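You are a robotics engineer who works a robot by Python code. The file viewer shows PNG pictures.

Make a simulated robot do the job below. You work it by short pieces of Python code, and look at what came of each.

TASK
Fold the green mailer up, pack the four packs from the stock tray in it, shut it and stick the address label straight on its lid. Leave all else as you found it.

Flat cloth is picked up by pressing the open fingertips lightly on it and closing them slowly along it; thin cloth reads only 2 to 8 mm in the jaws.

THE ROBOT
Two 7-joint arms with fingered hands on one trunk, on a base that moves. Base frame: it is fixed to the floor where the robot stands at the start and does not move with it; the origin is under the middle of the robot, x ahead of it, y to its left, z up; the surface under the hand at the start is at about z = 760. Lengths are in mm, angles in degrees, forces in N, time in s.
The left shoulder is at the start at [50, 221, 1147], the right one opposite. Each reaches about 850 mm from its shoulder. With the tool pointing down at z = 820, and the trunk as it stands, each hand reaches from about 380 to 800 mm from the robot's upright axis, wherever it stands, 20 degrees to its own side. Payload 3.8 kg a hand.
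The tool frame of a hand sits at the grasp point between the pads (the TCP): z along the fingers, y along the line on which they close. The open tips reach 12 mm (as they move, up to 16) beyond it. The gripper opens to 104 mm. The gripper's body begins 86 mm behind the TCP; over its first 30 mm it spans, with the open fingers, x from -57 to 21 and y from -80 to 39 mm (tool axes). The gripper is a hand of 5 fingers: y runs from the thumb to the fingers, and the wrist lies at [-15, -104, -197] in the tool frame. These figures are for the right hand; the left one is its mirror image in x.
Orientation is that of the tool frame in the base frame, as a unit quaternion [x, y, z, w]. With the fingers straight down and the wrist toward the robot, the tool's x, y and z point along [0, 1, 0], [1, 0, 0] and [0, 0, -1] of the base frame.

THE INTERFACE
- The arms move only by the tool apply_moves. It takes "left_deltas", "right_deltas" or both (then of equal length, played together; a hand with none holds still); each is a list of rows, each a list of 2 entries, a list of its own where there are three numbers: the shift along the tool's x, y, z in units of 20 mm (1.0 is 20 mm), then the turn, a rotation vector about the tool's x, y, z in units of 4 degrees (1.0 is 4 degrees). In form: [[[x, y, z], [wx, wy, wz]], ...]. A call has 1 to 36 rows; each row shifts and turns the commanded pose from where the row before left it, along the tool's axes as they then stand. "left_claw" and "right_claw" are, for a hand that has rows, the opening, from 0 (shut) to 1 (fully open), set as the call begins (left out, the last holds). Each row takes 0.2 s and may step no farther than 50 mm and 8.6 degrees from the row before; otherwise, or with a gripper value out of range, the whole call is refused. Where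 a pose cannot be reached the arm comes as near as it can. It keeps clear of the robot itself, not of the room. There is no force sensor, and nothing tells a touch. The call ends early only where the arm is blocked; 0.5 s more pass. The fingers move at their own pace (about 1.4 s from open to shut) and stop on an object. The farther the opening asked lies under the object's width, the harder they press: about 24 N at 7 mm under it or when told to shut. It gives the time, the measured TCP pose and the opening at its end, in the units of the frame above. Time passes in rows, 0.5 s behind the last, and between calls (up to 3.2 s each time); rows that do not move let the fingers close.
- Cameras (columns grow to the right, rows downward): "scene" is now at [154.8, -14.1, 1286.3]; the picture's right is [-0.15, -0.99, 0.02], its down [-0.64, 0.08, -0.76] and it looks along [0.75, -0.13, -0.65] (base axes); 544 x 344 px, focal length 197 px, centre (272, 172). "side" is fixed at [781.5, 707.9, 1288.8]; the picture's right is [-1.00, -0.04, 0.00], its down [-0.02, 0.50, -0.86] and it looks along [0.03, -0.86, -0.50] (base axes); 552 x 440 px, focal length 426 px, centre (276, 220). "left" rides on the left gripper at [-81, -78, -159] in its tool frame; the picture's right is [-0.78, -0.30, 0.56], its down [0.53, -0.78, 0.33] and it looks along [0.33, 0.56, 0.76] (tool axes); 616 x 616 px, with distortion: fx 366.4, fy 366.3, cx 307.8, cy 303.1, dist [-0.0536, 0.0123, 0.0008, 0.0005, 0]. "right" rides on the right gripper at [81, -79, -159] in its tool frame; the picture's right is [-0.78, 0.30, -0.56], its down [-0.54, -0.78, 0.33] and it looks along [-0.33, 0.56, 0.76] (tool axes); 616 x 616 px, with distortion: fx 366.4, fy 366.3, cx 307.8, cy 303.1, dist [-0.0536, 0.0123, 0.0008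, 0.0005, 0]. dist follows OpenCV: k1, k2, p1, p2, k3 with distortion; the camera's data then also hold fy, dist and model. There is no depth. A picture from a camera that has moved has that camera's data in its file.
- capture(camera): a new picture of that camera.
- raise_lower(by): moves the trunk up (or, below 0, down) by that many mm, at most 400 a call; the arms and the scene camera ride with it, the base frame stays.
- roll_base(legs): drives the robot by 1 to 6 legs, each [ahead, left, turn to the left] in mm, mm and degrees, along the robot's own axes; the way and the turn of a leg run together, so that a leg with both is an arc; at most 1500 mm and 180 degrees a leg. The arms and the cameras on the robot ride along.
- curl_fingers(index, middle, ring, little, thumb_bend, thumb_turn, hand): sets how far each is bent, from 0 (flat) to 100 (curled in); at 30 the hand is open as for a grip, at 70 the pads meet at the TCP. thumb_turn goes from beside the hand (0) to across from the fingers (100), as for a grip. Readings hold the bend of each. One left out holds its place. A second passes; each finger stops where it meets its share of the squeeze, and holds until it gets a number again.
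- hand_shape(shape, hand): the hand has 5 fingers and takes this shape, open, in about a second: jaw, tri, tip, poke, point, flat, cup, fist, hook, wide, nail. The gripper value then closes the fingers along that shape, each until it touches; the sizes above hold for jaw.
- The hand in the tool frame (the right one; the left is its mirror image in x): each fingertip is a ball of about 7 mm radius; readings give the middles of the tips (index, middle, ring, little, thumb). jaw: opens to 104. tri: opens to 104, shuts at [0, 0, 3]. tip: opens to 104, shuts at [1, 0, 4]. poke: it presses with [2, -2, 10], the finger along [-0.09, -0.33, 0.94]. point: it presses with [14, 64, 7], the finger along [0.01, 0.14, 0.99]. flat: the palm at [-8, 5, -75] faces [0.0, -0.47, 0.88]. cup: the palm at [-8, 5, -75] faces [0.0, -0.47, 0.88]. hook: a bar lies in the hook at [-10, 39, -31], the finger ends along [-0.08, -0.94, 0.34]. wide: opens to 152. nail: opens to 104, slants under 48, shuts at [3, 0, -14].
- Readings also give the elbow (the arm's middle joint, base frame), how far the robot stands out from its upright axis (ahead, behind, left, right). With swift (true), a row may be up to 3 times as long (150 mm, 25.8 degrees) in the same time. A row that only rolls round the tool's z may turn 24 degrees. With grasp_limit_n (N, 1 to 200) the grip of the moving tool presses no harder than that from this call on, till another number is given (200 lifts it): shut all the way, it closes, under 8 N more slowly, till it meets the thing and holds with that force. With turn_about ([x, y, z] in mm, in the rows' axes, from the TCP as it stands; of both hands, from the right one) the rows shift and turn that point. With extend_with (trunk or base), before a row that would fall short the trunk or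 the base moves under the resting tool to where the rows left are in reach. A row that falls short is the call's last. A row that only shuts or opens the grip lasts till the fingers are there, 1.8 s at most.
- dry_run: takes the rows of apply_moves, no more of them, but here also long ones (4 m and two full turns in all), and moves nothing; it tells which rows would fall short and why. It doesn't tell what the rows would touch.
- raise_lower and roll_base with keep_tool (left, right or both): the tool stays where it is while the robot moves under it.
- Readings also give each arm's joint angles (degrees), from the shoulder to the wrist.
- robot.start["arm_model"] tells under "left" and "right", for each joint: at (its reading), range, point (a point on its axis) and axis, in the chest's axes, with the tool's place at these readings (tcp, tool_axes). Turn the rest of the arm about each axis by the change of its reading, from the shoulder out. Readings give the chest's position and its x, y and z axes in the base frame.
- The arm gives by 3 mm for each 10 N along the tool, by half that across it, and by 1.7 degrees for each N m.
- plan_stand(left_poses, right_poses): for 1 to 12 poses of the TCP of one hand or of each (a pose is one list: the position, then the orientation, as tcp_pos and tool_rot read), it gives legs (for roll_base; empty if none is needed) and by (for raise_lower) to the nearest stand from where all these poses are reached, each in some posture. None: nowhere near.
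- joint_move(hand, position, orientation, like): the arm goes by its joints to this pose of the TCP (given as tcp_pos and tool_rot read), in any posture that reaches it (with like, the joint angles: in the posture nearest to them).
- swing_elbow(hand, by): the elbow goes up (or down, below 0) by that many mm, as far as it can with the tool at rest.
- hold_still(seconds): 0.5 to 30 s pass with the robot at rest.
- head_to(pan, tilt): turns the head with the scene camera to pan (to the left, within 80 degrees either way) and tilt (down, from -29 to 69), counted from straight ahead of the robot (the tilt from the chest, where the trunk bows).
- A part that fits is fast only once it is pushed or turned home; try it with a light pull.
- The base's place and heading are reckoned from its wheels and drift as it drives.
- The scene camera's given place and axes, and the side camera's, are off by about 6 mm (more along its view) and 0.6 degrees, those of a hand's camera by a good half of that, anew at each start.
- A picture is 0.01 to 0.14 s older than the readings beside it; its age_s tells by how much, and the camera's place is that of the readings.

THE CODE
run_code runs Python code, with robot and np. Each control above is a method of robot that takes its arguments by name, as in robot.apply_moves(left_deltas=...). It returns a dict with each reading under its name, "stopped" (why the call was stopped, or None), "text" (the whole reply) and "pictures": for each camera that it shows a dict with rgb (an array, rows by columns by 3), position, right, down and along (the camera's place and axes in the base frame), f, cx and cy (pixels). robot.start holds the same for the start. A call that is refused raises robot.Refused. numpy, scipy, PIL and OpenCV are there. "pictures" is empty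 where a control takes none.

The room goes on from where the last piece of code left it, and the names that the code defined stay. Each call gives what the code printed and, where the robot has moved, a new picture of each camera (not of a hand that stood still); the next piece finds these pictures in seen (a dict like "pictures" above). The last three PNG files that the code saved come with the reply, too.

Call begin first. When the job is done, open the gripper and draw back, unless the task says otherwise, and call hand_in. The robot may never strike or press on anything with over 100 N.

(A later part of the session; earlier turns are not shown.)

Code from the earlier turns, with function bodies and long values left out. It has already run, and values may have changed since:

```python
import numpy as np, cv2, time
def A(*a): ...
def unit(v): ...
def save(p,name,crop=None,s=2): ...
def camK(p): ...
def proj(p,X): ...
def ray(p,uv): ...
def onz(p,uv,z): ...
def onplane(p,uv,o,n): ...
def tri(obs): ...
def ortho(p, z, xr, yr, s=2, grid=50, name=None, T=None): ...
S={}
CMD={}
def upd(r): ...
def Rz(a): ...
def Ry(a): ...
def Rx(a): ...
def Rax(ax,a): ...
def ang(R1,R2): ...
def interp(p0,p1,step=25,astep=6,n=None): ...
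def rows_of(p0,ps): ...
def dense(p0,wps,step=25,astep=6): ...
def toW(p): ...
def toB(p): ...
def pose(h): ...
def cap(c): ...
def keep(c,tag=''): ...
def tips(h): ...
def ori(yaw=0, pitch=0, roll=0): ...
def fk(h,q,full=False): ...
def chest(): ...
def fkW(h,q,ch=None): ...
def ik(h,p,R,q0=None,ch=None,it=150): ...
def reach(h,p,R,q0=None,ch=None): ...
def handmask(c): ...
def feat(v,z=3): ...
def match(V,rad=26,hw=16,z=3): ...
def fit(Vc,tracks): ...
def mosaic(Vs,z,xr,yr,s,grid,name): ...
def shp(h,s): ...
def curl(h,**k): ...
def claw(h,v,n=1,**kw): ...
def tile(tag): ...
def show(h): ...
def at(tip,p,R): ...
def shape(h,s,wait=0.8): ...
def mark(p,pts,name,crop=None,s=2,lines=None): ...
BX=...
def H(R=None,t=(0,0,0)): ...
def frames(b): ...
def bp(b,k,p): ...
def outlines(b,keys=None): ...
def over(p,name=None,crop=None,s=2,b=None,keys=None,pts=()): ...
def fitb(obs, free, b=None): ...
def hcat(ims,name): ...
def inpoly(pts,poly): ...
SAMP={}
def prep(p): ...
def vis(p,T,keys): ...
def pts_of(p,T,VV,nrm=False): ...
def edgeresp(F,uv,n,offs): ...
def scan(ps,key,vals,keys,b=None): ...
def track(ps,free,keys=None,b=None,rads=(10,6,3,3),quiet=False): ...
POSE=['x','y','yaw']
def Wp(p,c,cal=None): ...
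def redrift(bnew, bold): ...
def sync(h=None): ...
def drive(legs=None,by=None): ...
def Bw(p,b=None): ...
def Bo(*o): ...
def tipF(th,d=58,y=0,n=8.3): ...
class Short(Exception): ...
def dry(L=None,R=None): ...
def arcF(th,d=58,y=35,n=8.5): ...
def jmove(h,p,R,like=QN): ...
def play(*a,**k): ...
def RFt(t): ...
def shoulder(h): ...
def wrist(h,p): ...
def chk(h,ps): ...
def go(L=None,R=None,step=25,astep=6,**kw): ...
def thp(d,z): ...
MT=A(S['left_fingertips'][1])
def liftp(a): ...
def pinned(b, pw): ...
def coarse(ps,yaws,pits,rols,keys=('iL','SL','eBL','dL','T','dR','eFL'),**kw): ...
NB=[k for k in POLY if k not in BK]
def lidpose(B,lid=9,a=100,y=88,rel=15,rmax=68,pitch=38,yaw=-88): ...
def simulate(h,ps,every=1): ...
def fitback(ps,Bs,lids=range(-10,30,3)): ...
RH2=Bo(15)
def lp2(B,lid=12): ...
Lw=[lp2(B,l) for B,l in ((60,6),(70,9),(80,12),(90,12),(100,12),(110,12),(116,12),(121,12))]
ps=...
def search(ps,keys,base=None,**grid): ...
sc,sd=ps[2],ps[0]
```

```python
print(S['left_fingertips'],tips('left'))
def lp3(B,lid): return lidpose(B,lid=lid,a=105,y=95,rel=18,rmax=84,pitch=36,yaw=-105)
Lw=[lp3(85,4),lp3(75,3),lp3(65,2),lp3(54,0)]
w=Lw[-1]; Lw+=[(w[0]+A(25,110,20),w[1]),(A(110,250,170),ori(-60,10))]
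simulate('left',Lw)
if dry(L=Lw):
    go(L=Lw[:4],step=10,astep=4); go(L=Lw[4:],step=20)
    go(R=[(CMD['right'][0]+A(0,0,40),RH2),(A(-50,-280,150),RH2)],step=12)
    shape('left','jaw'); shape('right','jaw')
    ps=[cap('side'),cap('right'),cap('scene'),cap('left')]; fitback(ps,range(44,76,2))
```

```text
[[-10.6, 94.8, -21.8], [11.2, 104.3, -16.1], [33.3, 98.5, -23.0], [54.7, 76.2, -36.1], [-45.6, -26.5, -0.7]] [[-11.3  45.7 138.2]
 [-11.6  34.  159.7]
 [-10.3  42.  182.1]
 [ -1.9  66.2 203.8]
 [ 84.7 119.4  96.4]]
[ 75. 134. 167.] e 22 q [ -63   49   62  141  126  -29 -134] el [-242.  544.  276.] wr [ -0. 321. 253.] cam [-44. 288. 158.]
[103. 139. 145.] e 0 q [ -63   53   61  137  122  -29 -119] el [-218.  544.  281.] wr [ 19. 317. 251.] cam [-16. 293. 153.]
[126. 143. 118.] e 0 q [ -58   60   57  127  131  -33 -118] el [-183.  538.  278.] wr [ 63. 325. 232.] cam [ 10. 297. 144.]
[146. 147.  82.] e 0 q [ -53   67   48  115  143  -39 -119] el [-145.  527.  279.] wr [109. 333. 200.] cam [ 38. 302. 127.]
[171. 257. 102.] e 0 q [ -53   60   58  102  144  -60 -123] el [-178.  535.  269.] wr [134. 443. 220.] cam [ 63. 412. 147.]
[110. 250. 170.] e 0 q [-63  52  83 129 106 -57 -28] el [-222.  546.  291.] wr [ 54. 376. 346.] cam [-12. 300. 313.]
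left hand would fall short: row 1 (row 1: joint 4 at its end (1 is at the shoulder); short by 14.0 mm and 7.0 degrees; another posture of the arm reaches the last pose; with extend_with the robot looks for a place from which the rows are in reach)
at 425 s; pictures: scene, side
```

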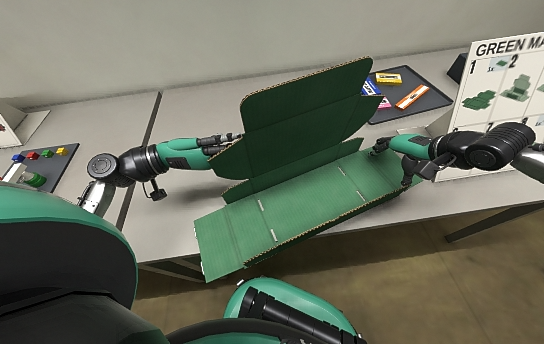

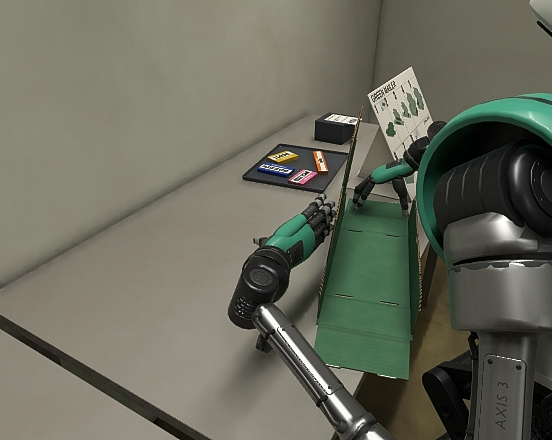

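```python
p0,R0=CMD['left']; t0=p0+R0@MT
R1=Rax(Rz(-6)@A(0,1,0),25)@R0; R2=Rax(Rz(-6)@A(0,1,0),45)@R0
Lw=[at(MT,t0+A(50,5,0),R0),at(MT,t0+A(100,10,-10),R1),at(MT,t0+A(150,15,-15),R2),at(MT,t0+A(170,150,0),R2),(A(120,250,170),ori(-60,10))]
simulate('left',Lw)
if dry(L=Lw):
    go(L=Lw[:3],step=10,astep=4); go(L=Lw[3:],step=20)
    go(R=[(CMD['right'][0]+A(0,0,40),RH2),(A(-50,-280,150),RH2)],step=12)
    shape('left','jaw'); shape('right','jaw')
    ps=[cap('side'),cap('right'),cap('scene'),cap('left')]; fitback(ps,range(44,76,2))
```

```text
[120.  99. 142.] e 0 q [ -20   30   33  124  117  -55 -155] el [-239.  449.  114.] wr [ 54. 311. 174.] cam [ 53. 269.  75.]
[156. 106. 100.] e 0 q [ -15   42   27  112  121  -56 -134] el [-181.  464.  138.] wr [111. 315. 166.] cam [ 69. 278.  75.]
[186. 113.  76.] e 0 q [  -5   51   19   98  127  -60 -119] el [-129.  463.  161.] wr [167. 319. 160.] cam [ 96. 285.  88.]
[206. 248.  91.] e 0 q [ -13   53   36   84  133  -79 -126] el [-141.  483.  180.] wr [187. 454. 175.] cam [116. 420. 103.]
[120. 250. 170.] e 0 q [-55  53  78 127 103 -61 -27] el [-211.  541.  272.] wr [ 64. 376. 346.] cam [ -2. 300. 313.]
every row is in reach
left at [185.6 115.8  74.7] err [ 0.   2.8 -1. ] ang 0.3 w 114.0 q [  -6   51   20   99  127  -60 -120]
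left at [120.1 254.9 168.8] err [ 0.1  4.9 -1.2] ang 0.3 w 114.0 q [-46  51  73 127 100 -66 -26]
right at [ -47.3 -278.4  150.4] err [2.7 1.6 0.4] ang 0.4 w 96.6 q [ 91  54 -76 110  78 -61  13]
left jaw [[-5.7, 59.0, 2.7], [10.3, 59.7, 4.5], [28.2, 60.2, -0.1], [42.9, 56.1, -18.9], [0.6, -59.7, 0.9]]
right jaw [[5.7, 57.9, 3.6], [-11.2, 59.2, 3.6], [-26.9, 59.9, -0.6], [-42.6, 56.0, -18.9], [-0.1, -59.2, 0.4]]
{'x': -76.9, 'y': -64.5, 'yaw': 9.7, 'F': 87.7, 'B': 63.8, 'lid': 1.0, 'dL': 1.6}
at 443 s; pictures: scene, right, left, side
```

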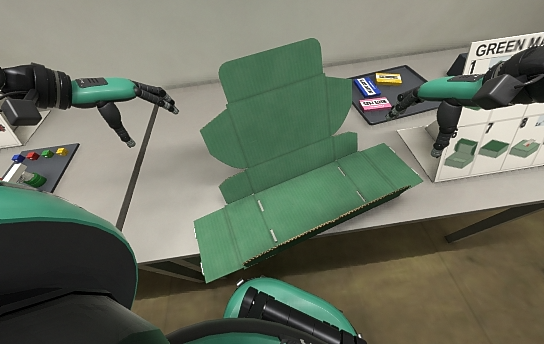

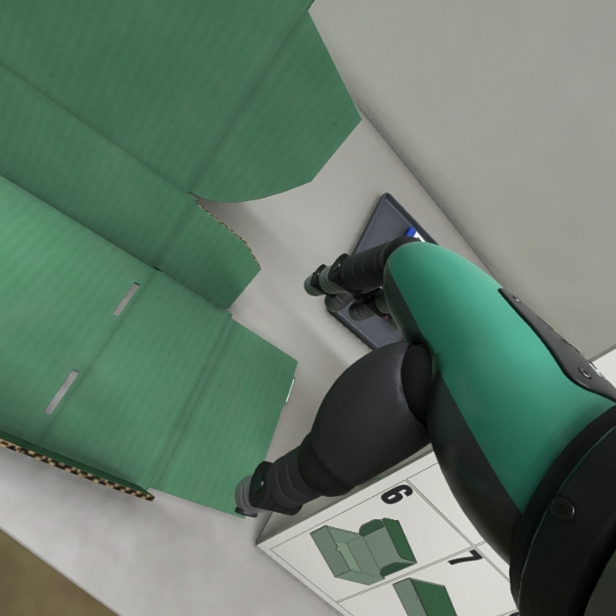

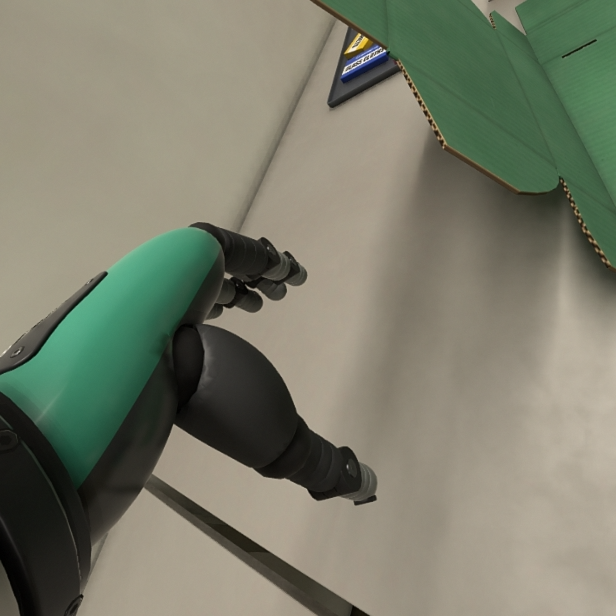

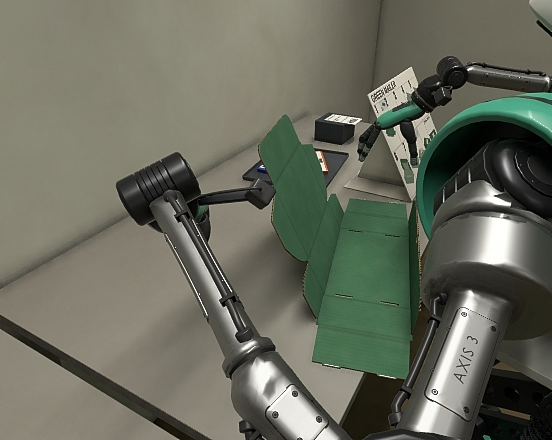

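```python
go(R=(A(-60,-280,200),RH2),quiet=True)
drive([[-135,-95,0],[0,0,35],[0,-115,0]],60)
upd(robot.head_to(pan=0,tilt=42))
print(S['left_joint angles'])
go(L=(A(-110,260,230),ori(-10,-5)),R=(A(-110,-200,200),ori(10,-10)))
jmove('left',A(-120,190,200),ori(-10,-10))
ps=[cap('left'),cap('right')]; b1=dict(BX); track(ps,POSE,b=b1); redrift(b1,BX)
ps=[cap('side'),cap('right'),cap('scene'),cap('left')]; track(ps,POSE+['F','B','lid'])
```

```text
robot [-589.4   -1.6] 0.6000000000000014 chest [-581.6   -1.4  406. ] L [-227.2  429.1  229.9] R [ -61.3 -106.9  260.6] [606.0, 387.0, 546.0, 493.0] [-238.0, 218.0]
[-18.8, 45.0, 55.4, 124.5, 85.2, -83.4, -24.5]
left at [-109.3  260.4  229.2] err [ 0.7  0.4 -0.8] ang 0.2 w 95.2 q [-20 120  24 120  89 -45  41]
right at [-112.4 -195.5  199.9] err [-2.4  4.5 -0.1] ang 0.1 w 96.6 q [ 63  60 -50 120  62 -86  42]
left [-119.7  190.3  200.8] [46.1, 43.7, -28.6, 120.6, 49.3, -100.7, 33.3] [-387.8  417.   247.1]
{'x': -75.3, 'y': -57.7, 'yaw': 10.7}
drift [0.3 8.2 0. ] 1.0677741794327957
{'x': -77.2, 'y': -64.4, 'yaw': 9.5, 'F': 88.0, 'B': 64.5, 'lid': -0.1}
at 461 s; pictures: scene, right, left, side
```

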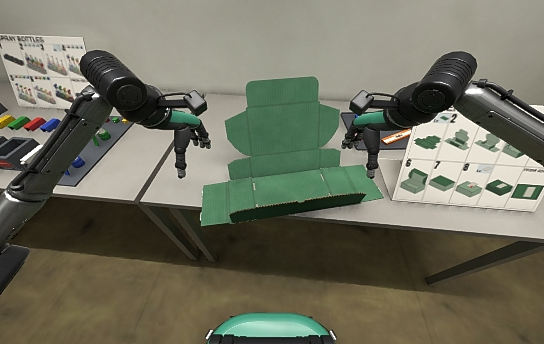

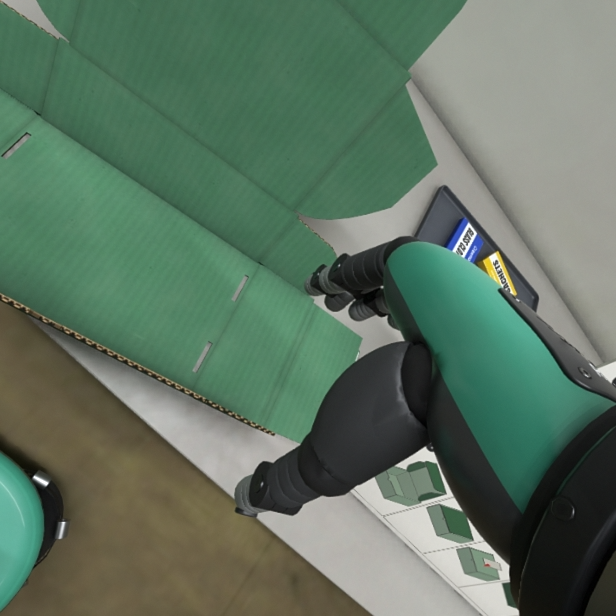

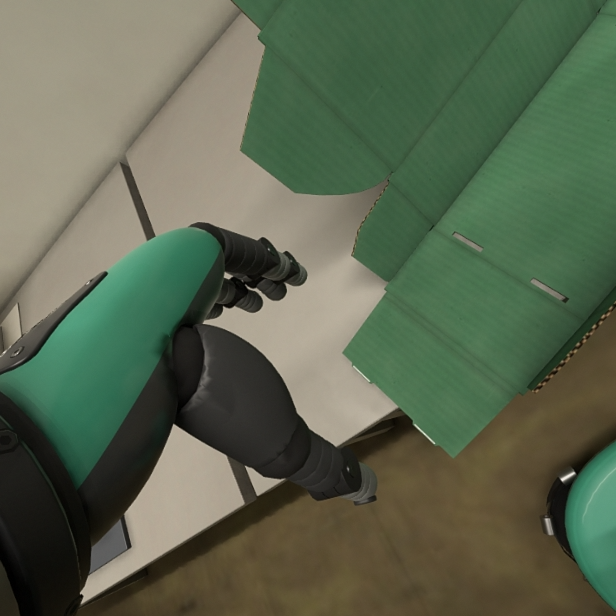

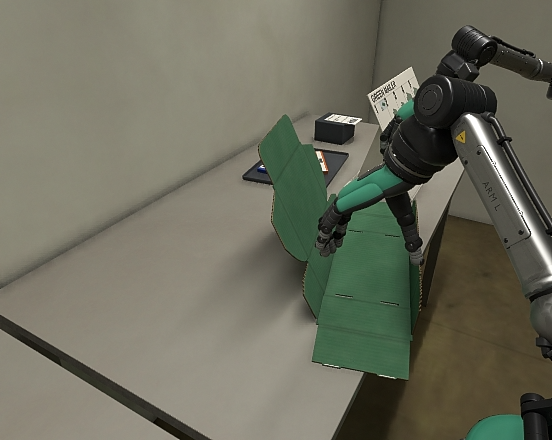

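```python
def movebox(h,tx,ty,tyaw,yb=0,lift=0,release=True):
    shape(h,'tri',0.6); claw(h,0.5,1)
    k='L' if h=='left' else 'R'; G=lambda w,**kw: go(**{k:w},**kw)
    xw=-79.5-54*np.cos(np.radians(BX['F']))
    loc=A(xw+1.5,yb,57); RP=Bo(0,3)
    G([(Bw(loc+A(0,0,75)),RP)],quiet=True); G([(Bw(loc),RP)],step=12,quiet=True)
    claw(h,0,2,grasp_limit_n=20); print('pinch',S[h+'_width'],S[h+'_fingertips'])
    b1=dict(BX); b1.update(x=tx,y=ty,yaw=tyaw)
    G([(Bw(loc+A(0,0,lift),b1),Rz(tyaw)@ori(0,3))],step=6,astep=1.5)
    BX.update(x=tx,y=ty,yaw=tyaw)
    if release:
        claw(h,0.5,2); G([(CMD[h][0]+A(0,0,80),CMD[h][1])],step=15,quiet=True)
go(L=(A(-120,260,200),ori(-10,-10)),quiet=True)
movebox('right',-35,15,-3)
ps=[cap('side'),cap('right'),cap('scene'),cap('left')]
search(ps[:3],['iL','SL','iR','T','dL','eFL'],yaw=range(-10,12,2),x=range(-50,-20,5),y=range(-5,30,5))
track(ps,POSE+['F','B','lid'])
hcat([over(ps[0],None,(130,100,440,400),1.7),over(ps[2],None,(170,50,420,250),2.5)],'a.png')
```

```text
right tri [[8.5, 58.5, 2.6], [-8.8, 58.7, 3.4], [-24.8, -8.0, -54.7], [-37.2, -8.0, -62.3], [-0.1, -59.2, 0.4]]
pinch 0.1 [[10.2, 3.1, 4.3], [-5.8, 4.1, 3.3], [-24.8, -7.0, -58.0], [-35.9, -7.5, -64.5], [1.6, -7.5, 3.5]]
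right at [-115.5   20.5   57. ] err [-0.8  1.4  0. ] ang 0.3 w 0.1 q [ 52  20 -72 107  11 -91  74]
{'x': -39.2, 'y': 11.3, 'yaw': -6.3, 'F': 87.0, 'B': 60.2, 'lid': -0.3}
at 483 s; pictures: scene, right, left, side, a.png
```

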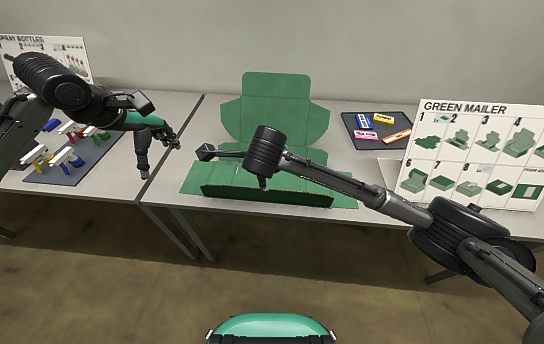

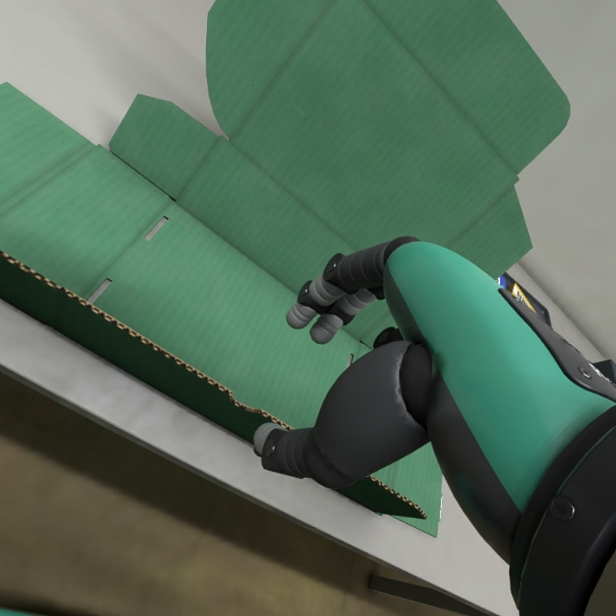

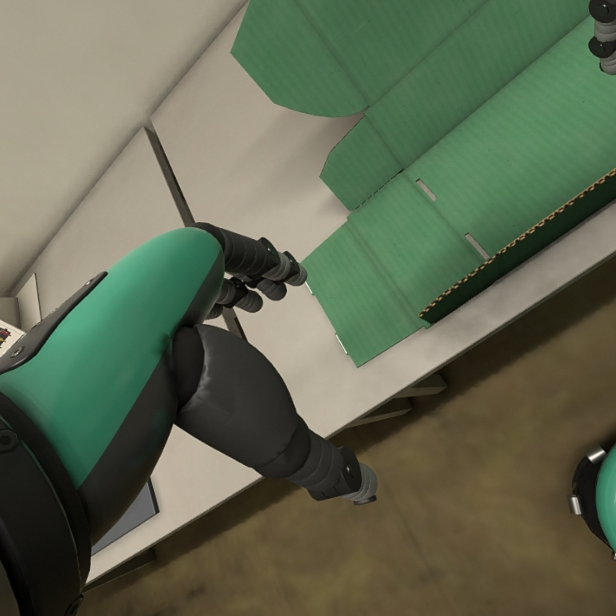

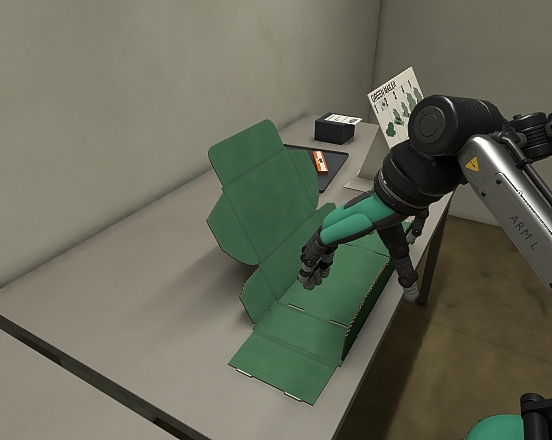

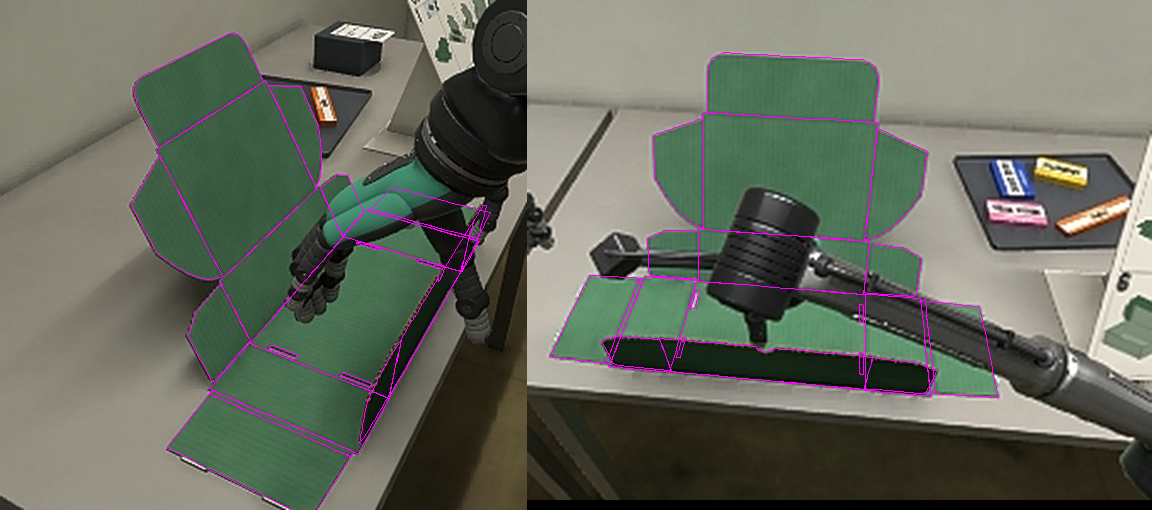

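```python
shape('right','jaw'); RH2=Bo(15)
go(R=[(Bw((-10,-235,130)),RH2)],quiet=True); go(R=[(Bw((-6,-240,24)),RH2)],step=15,quiet=True); go(R=[(Bw((-6,-240,7)),RH2)],step=4); show('right')
claw('left',0.7,2); JT=A(S['left_fingertips'][1]); print(S['left_fingertips'])
def pull(B,lid,T=0,y=-15):
    c=dict(BX); c.update(B=B,lid=lid,T=T); phi=B+lid+T
    s=np.clip((phi-60)/35,0,1); a=68-14*s; n=12-3*s
    return at(JT,bp(c,'T',(a,y,-n)),Bo(-8,np.interp(phi,[60,100,145],[20,12,4])))
w0=pull(56,0); pre=(w0[0]+A(8,0,45),w0[1])
Lw=[(A(-40,150,330),Bo(-10,15)),pre,w0]+[pull(*a) for a in ((62,2),(70,7),(80,13,1),(92,18,3),(102,18,3),(112,18,3),(118,18,3),(124,18,3))]
simulate('left',Lw); dry(L=Lw)
```

```text
right jaw [[5.9, 58.5, 2.8], [-11.2, 58.8, 3.6], [-27.1, 60.7, 0.2], [-43.1, 57.4, -19.3], [-0.8, -58.9, 2.1]]
right at [ -72.6 -223.    12.5] err [-1.   3.6  5.5] ang 1.1 w 102.8 q [ 40  57 -55 107  34 -53  43]
right cmd [ -71.6 -226.6    7. ] act [ -72.6 -223.    12.5] tipz [10.7 10.8 13.6 33.1  8.6] bend [30.0, 31.0, 30.0, 30.0, 30.0, 97.0]
[[-5.9, 43.2, 4.4], [10.3, 43.0, 3.7], [28.2, 44.1, 1.0], [42.6, 44.7, -14.1], [0.3, -43.5, 3.1]]
[-40. 150. 330.] e 0 q [ 58  38 -27 118  44 -89  28] el [-340.  393.  273.] wr [-182.  207.  493.] cam [-175.  105.  463.]
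[180. -32. 278.] e 0 q [ 83  -4 -45  41  25 -53  23] el [-257.  180.  354.] wr [ 24.  24. 428.] cam [ 37. -79. 401.]
[172. -32. 233.] e 0 q [ 77  -2 -46  46  22 -51  26] el [-262.  191.  323.] wr [ 16.  24. 383.] cam [ 29. -79. 356.]
[138. -28. 253.] e 0 q [ 74   3 -46  62  21 -61  29] el [-266.  217.  305.] wr [-16.  27. 405.] cam [ -4. -75. 378.]
[ 80. -21. 274.] e 0 q [ 70   9 -46  80  22 -74  32] el [-273.  245.  288.] wr [-68.  32. 433.] cam [-57. -70. 404.]
[  5. -13. 282.] e 0 q [ 66  13 -45  98  23 -88  37] el [-284.  269.  270.] wr [-134.   38.  450.] cam [-124.  -64.  419.]
[-74.  -4. 275.] e 0 q [ 61  17 -45 114  25 -99  42] el [-299.  286.  250.] wr [-202.   44.  451.] cam [-195.  -57.  418.]
[-121.    1.  260.] e 0 q [  57   19  -46  123   25 -104   46] el [-312.  296.  235.] wr [-244.   48.  441.] cam [-237.  -53.  407.]
[-164.    6.  237.] e 0 q [  52   21  -48  131   23 -108   49] el [-329.  306.  219.] wr [-282.   51.  422.] cam [-276.  -49.  387.]
[-188.    8.  220.] e 0 q [  49   22  -50  135   22 -109   51] el [-340.  313.  208.] wr [-302.   53.  407.] cam [-297.  -47.  371.]
[-210.   11.  200.] e 0 q [  46   24  -52  138   20 -109   53] el [-354.  321.  199.] wr [-320.   55.  390.] cam [-316.  -46.  354.]
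every row is in reach
at 494 s; pictures: scene, right, left, side
```

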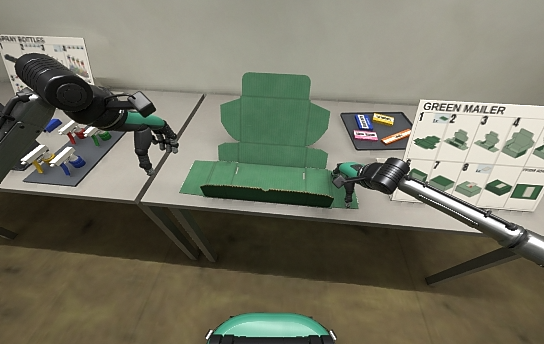

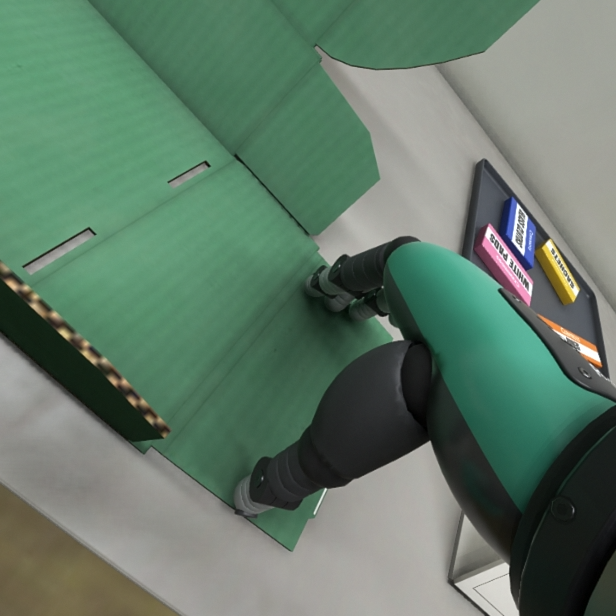

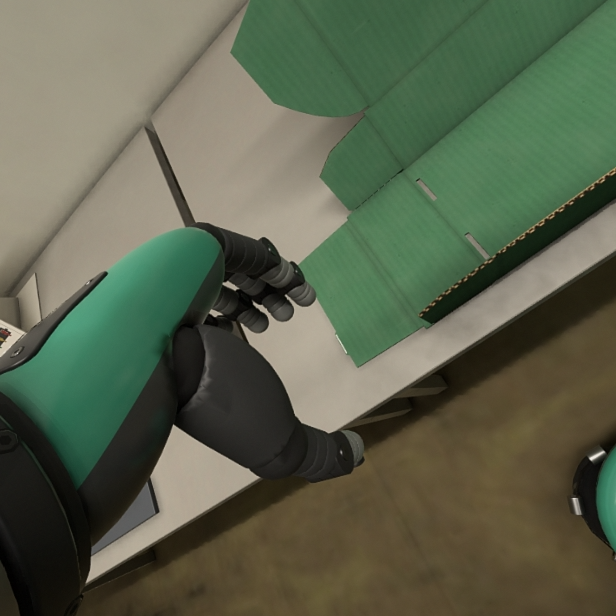

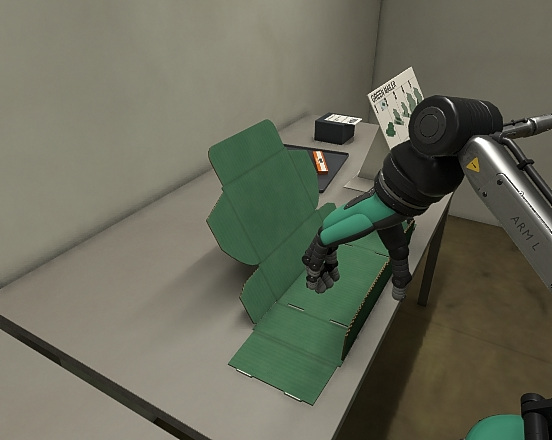

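```python
go(L=Lw[:2],quiet=True); go(L=Lw[2],step=10,quiet=True)
go(L=Lw[3:8],step=10,astep=3)
ps=[cap('side'),cap('right'),cap('scene'),cap('left')]
def fitback(ps,Bs,lids=range(-10,30,3)):
    track(ps,POSE+['F'],NB,quiet=True); scan(ps,'B',np.array(Bs),['eBL','eBR']); scan(ps,'lid',np.array(lids),['T','dR','dL','lid']); track(ps,POSE+['F','B','lid','dL','T'])
fitback(ps,range(86,120,2))
hcat([over(ps[0],None,(190,60,480,400),1.7),over(ps[2],None,(170,50,420,250),2.5)],'a.png')
```

```text
left at [-120.     0.8  259. ] err [ 1.  -0.2 -0.8] ang 0.2 w 70.2 q [  62   23  -51  123   30 -102   51]
{'x': -38.9, 'y': 10.7, 'yaw': -6.0, 'F': 87.1, 'B': 109.5, 'lid': 10.6, 'dL': 0.5, 'T': -2.0}
at 508 s; pictures: scene, right, left, side, a.png
```

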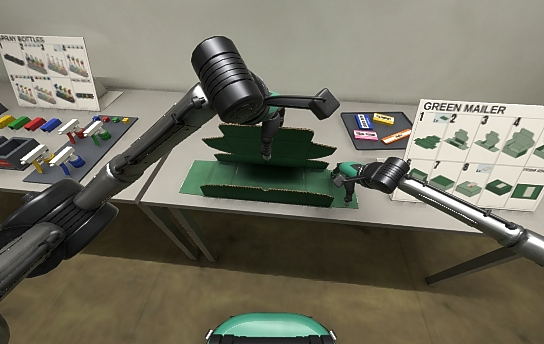

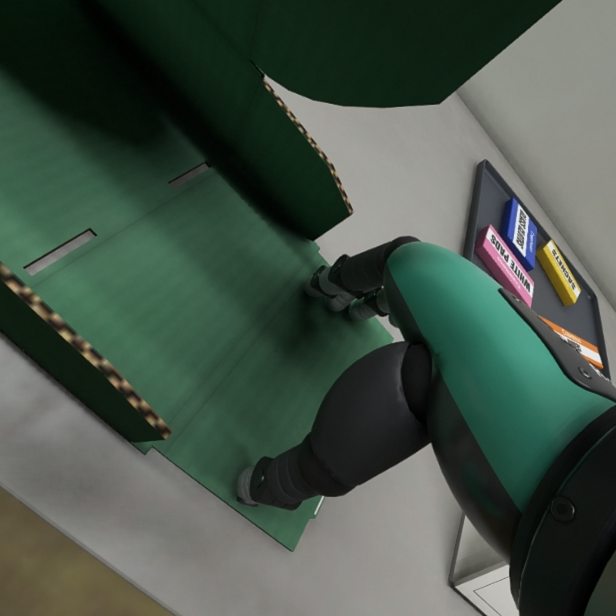

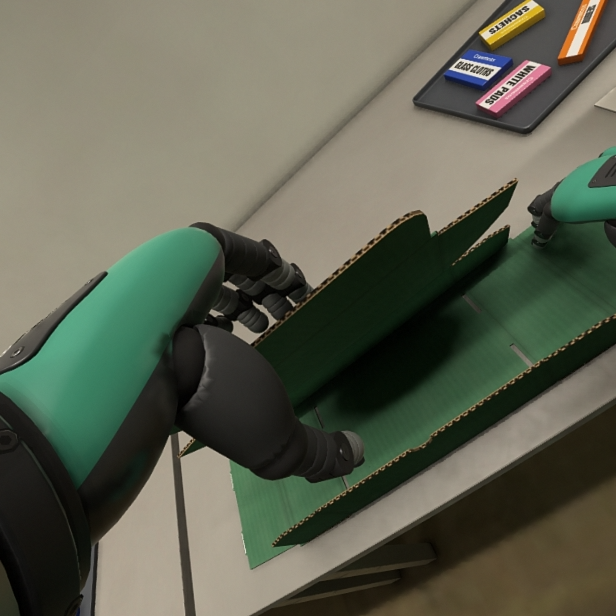

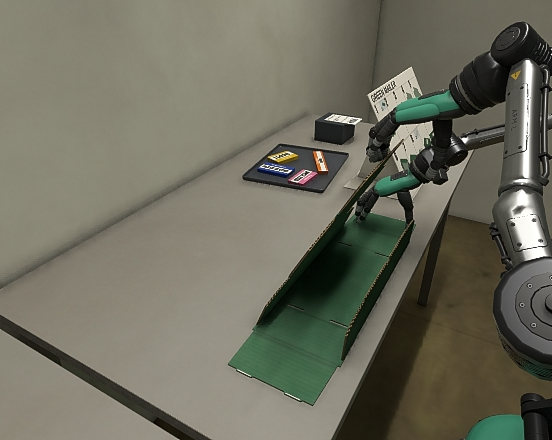

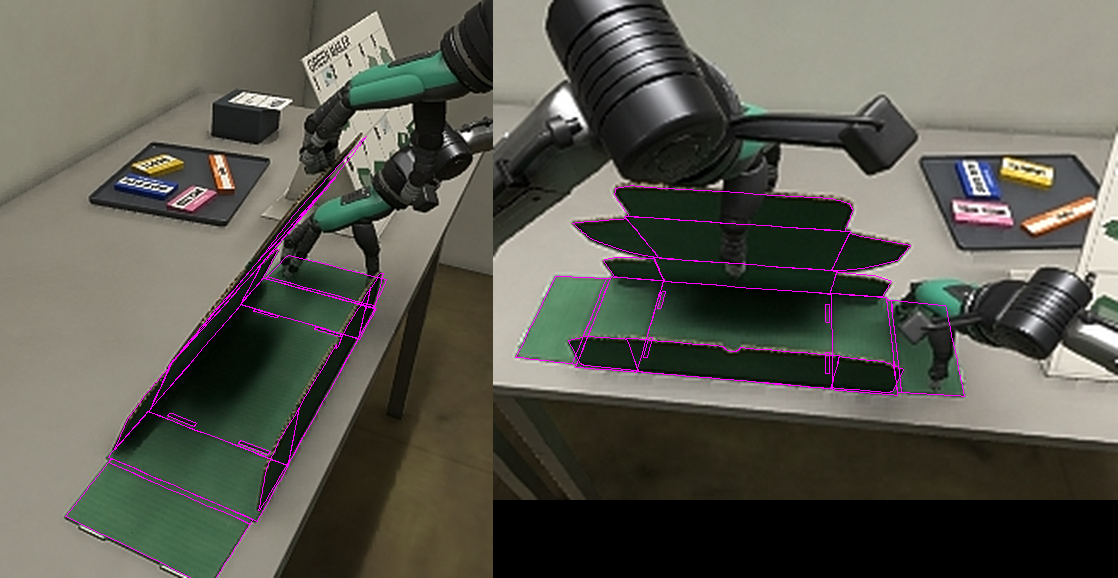

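```python
go(L=[pull(107,18,3),pull(110.5,18,3)],step=8,astep=3)
ps=[cap('side'),cap('right'),cap('scene'),cap('left')]; fitback(ps,range(108,128,2))
go(L=[pull(*a) for a in ((102,18,3),(95,12,2),(88,6,0),(82,0,0))],step=10,astep=3)
ps=[cap('side'),cap('right'),cap('scene'),cap('left')]; fitback(ps,range(76,100,2))
hcat([over(ps[0],None,(190,60,480,400),1.7),over(ps[2],None,(170,50,420,250),2.5)],'a.png')
```

```text
left at [-158.8    3.   241.5] err [-1.  -0.8  0.5] ang 0.2 w 70.6 q [  59   24  -52  130   28 -106   55]
{'x': -38.4, 'y': 11.0, 'yaw': -6.0, 'F': 86.7, 'B': 118.5, 'lid': 14.2, 'dL': -3.3, 'T': -7.5}
left at [ 47.1 -18.2 280.7] err [ 1.1 -1.  -0.5] ang 0.2 w 71.5 q [ 72  14 -50  89  26 -79  39]
{'x': -38.6, 'y': 11.3, 'yaw': -6.0, 'F': 87.2, 'B': 92.3, 'lid': 1.2, 'dL': 1.2, 'T': 1.3}
at 520 s; pictures: scene, left, side, a.png
```

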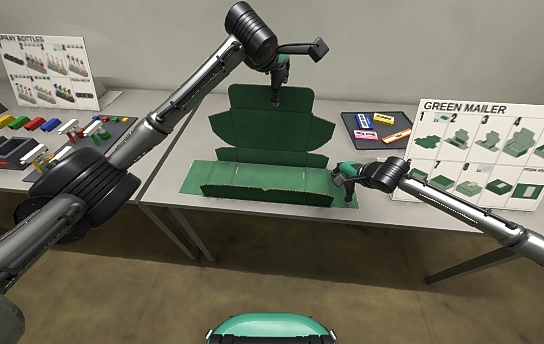

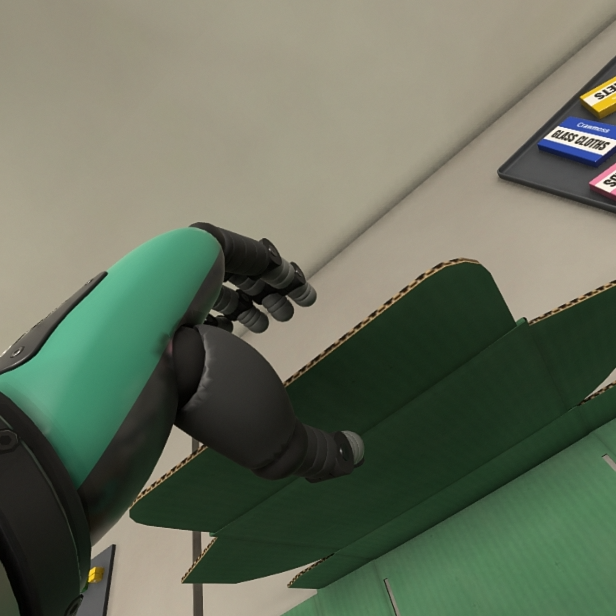

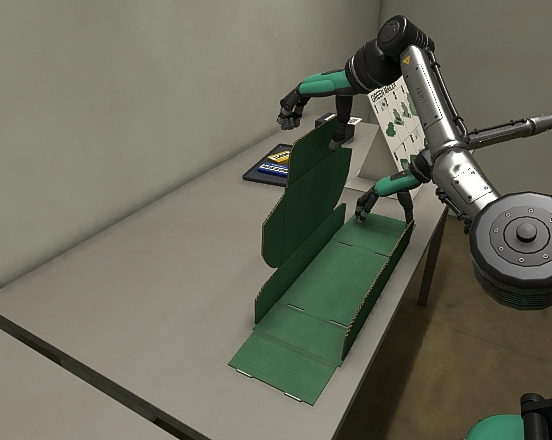

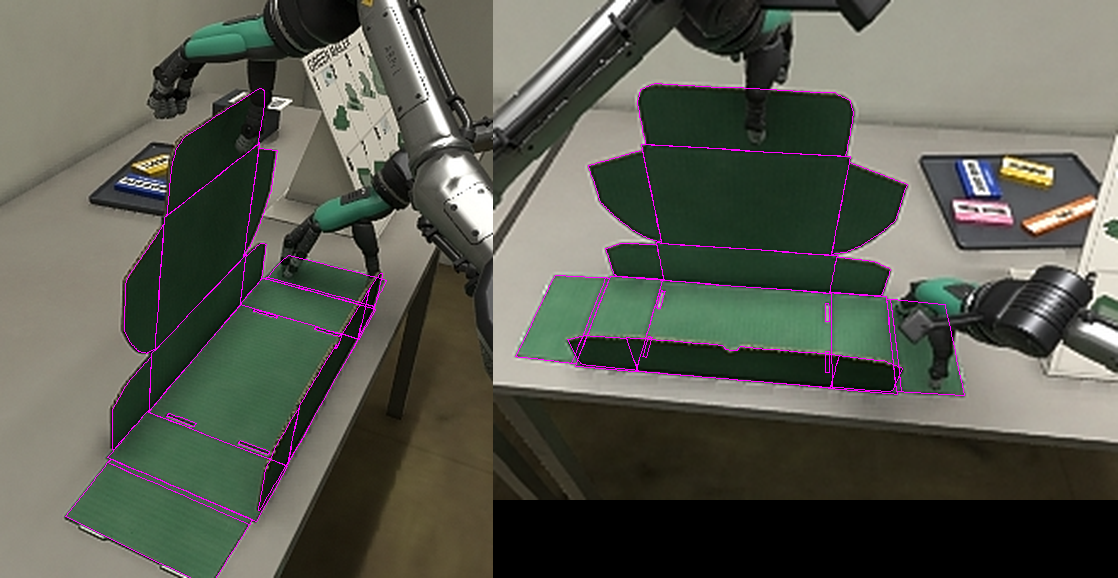

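```python
TT=A(S['left_fingertips'][4]); Rk=CMD['left'][1]; zt=tips('left')[4][2]; print(zt)
def nudge(x):
    p0=CMD['left']
    go(L=at(TT,Bw((x-8.5,-12,zt)),Rk),step=6,quiet=True)
    ps=[cap('side'),cap('right'),cap('scene'),cap('left')]; fitback(ps,range(74,100,2),range(-12,10,2))
    go(L=p0,step=8,quiet=True)
    ps=[cap('side'),cap('right'),cap('scene'),cap('left')]; fitback(ps,range(74,100,2),range(-12,10,2))
nudge(122)
```

```text
266.1086021989051
{'x': -38.1, 'y': 11.6, 'yaw': -6.0, 'F': 86.8, 'B': 81.8, 'lid': -1.0, 'dL': -0.1, 'T': 1.9}
{'x': -38.6, 'y': 11.3, 'yaw': -6.0, 'F': 87.2, 'B': 84.1, 'lid': -1.3, 'dL': 1.2, 'T': 0.7}
at 530 s; pictures: scene, side
```

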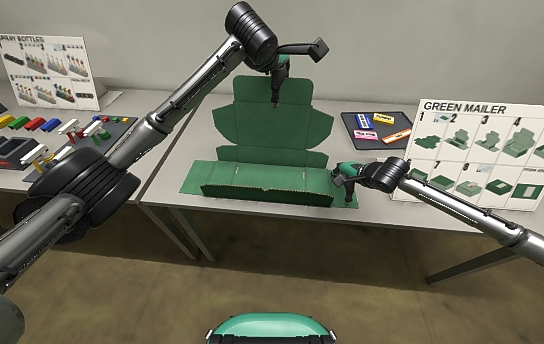

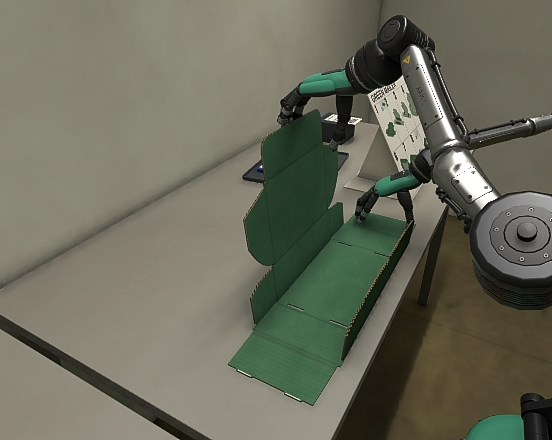

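```python
def tug(B,l=0):
    go(L=pull(B,l,0),step=6,quiet=True)
    ps=[cap('side'),cap('right'),cap('scene'),cap('left')]; fitback(ps,range(80,116,2),range(-6,16,2))
    go(L=pull(82,0,0),step=8,quiet=True)
    ps=[cap('side'),cap('right'),cap('scene'),cap('left')]; fitback(ps,range(74,100,2),range(-12,10,2))
tug(93)
```

```text
{'x': -38.8, 'y': 10.9, 'yaw': -6.0, 'F': 87.4, 'B': 94.8, 'lid': -0.8, 'dL': 0.3, 'T': 0.5}
{'x': -39.0, 'y': 11.3, 'yaw': -6.1, 'F': 86.9, 'B': 91.5, 'lid': 0.2, 'dL': 2.0, 'T': 1.2}
at 539 s; pictures: scene, side
```

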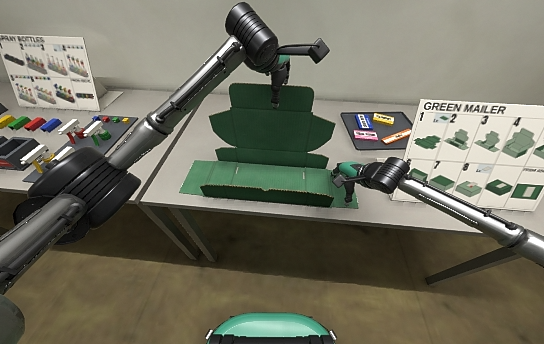

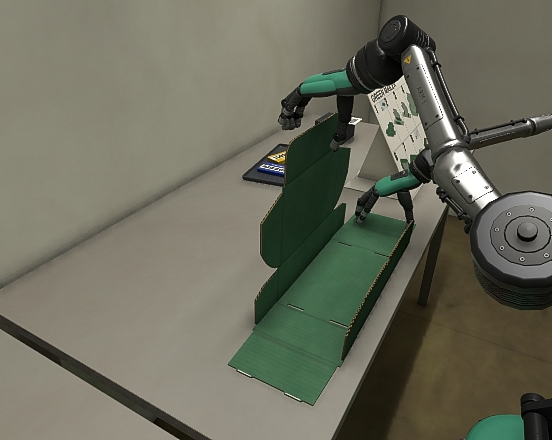

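```python
nudge(97)
go(L=[(CMD['left'][0]+A(0,0,70),CMD['left'][1]),(A(-90,200,300),Bo(-10,5)),(A(-120,220,200),ori(-10,-5))],quiet=True)
go(R=[(CMD['right'][0]+A(0,0,30),RH2),(A(-110,-200,190),ori(10,-5))],step=15,quiet=True)
shape('left','jaw'); shape('right','jaw')
ps=[cap('side'),cap('right'),cap('scene'),cap('left')]; track(ps,POSE+['F','B','lid','T','dL','dR','eFL','eFR','eBL','eBR'],rads=(5,3,3))
```

```text
{'x': -39.1, 'y': 11.4, 'yaw': -6.1, 'F': 87.0, 'B': 87.6, 'lid': -0.8, 'dL': 0.7, 'T': 1.9}
{'x': -39.1, 'y': 11.6, 'yaw': -6.2, 'F': 86.6, 'B': 87.1, 'lid': -0.3, 'dL': 1.4, 'T': 1.5}
left jaw [[-6.3, 57.1, 4.4], [11.0, 58.5, 3.8], [28.5, 60.3, -0.4], [42.7, 56.7, -19.4], [0.0, -59.2, 2.1]]
right jaw [[5.9, 58.5, 2.8], [-11.6, 59.7, 4.1], [-27.1, 60.7, 0.2], [-43.1, 57.4, -19.3], [0.5, -59.5, 2.5]]
{'x': -38.8, 'y': 12.2, 'yaw': -6.0, 'F': 87.2, 'B': 87.9, 'lid': -0.9, 'T': -0.6, 'dL': -1.7, 'dR': -0.7, 'eFL': -0.4, 'eFR': -0.1, 'eBL': -0.9, 'eBR': 1.4}
at 561 s; pictures: scene, right, left, side
```

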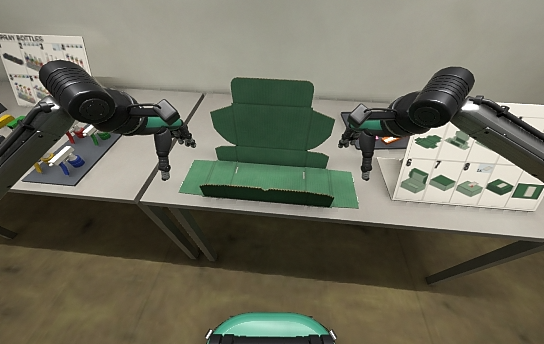

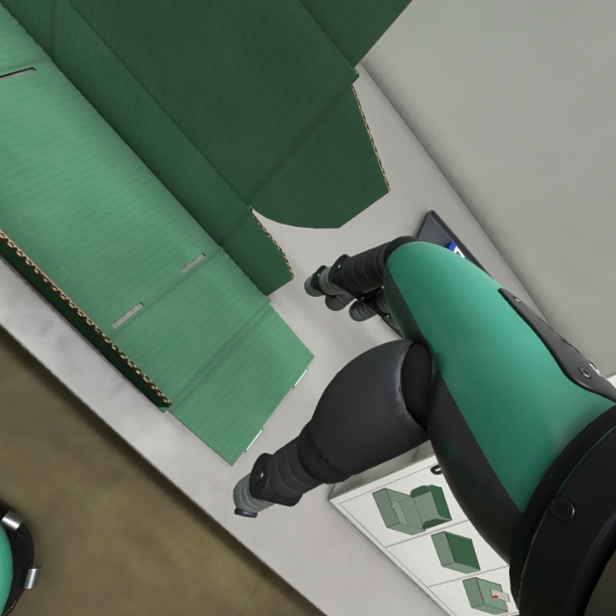

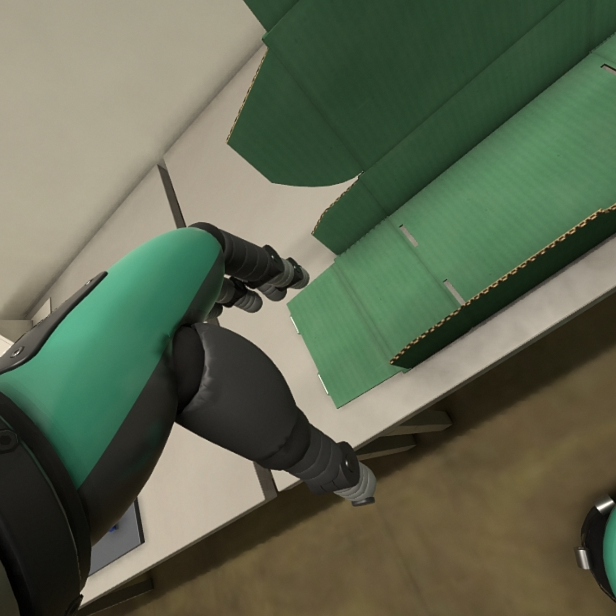

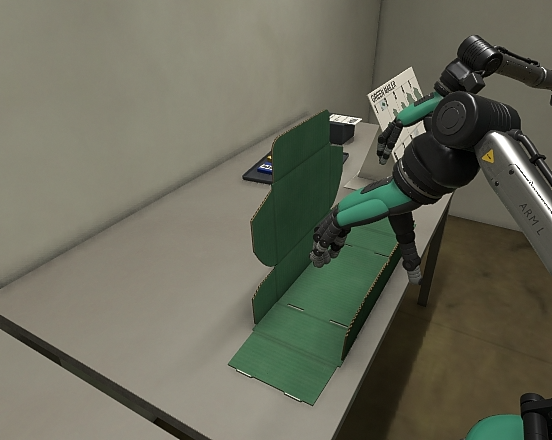

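```python
go(L=(A(-200,300,200),ori(-15,0)),quiet=True)
movebox('right',15,10,44)
ps=[cap('side'),cap('right'),cap('scene'),cap('left')]
search(ps[:3],['iL','SL','iR','T','dL','eFL','dR'],yaw=range(32,50,2),x=range(0,30,5),y=range(-5,25,5))
track(ps,POSE+['F','B','lid'])
hcat([over(ps[0],None,(130,60,480,400),1.6),over(ps[2],None,(170,50,420,250),2.5)],'a.png')
```

```text
right tri [[8.8, 58.1, 3.6], [-9.0, 58.9, 3.5], [-24.8, -6.0, -54.8], [-36.1, -9.2, -59.6], [0.5, -59.5, 2.5]]
pinch 0.0 [[9.7, 2.9, 4.5], [-10.9, 2.7, 4.1], [-25.7, -7.0, -58.4], [-36.3, -7.4, -64.9], [0.6, -8.8, 3.3]]
right at [-45.4 -42.4  57. ] err [-2.4  3.6  0. ] ang 0.3 w 0.0 q [ 65  39 -74  96  57 -48  13]
{'x': 9.8, 'y': 7.7, 'yaw': 44.1, 'F': 88.0, 'B': 88.4, 'lid': -3.1}
at 584 s; pictures: scene, right, left, side, a.png
```

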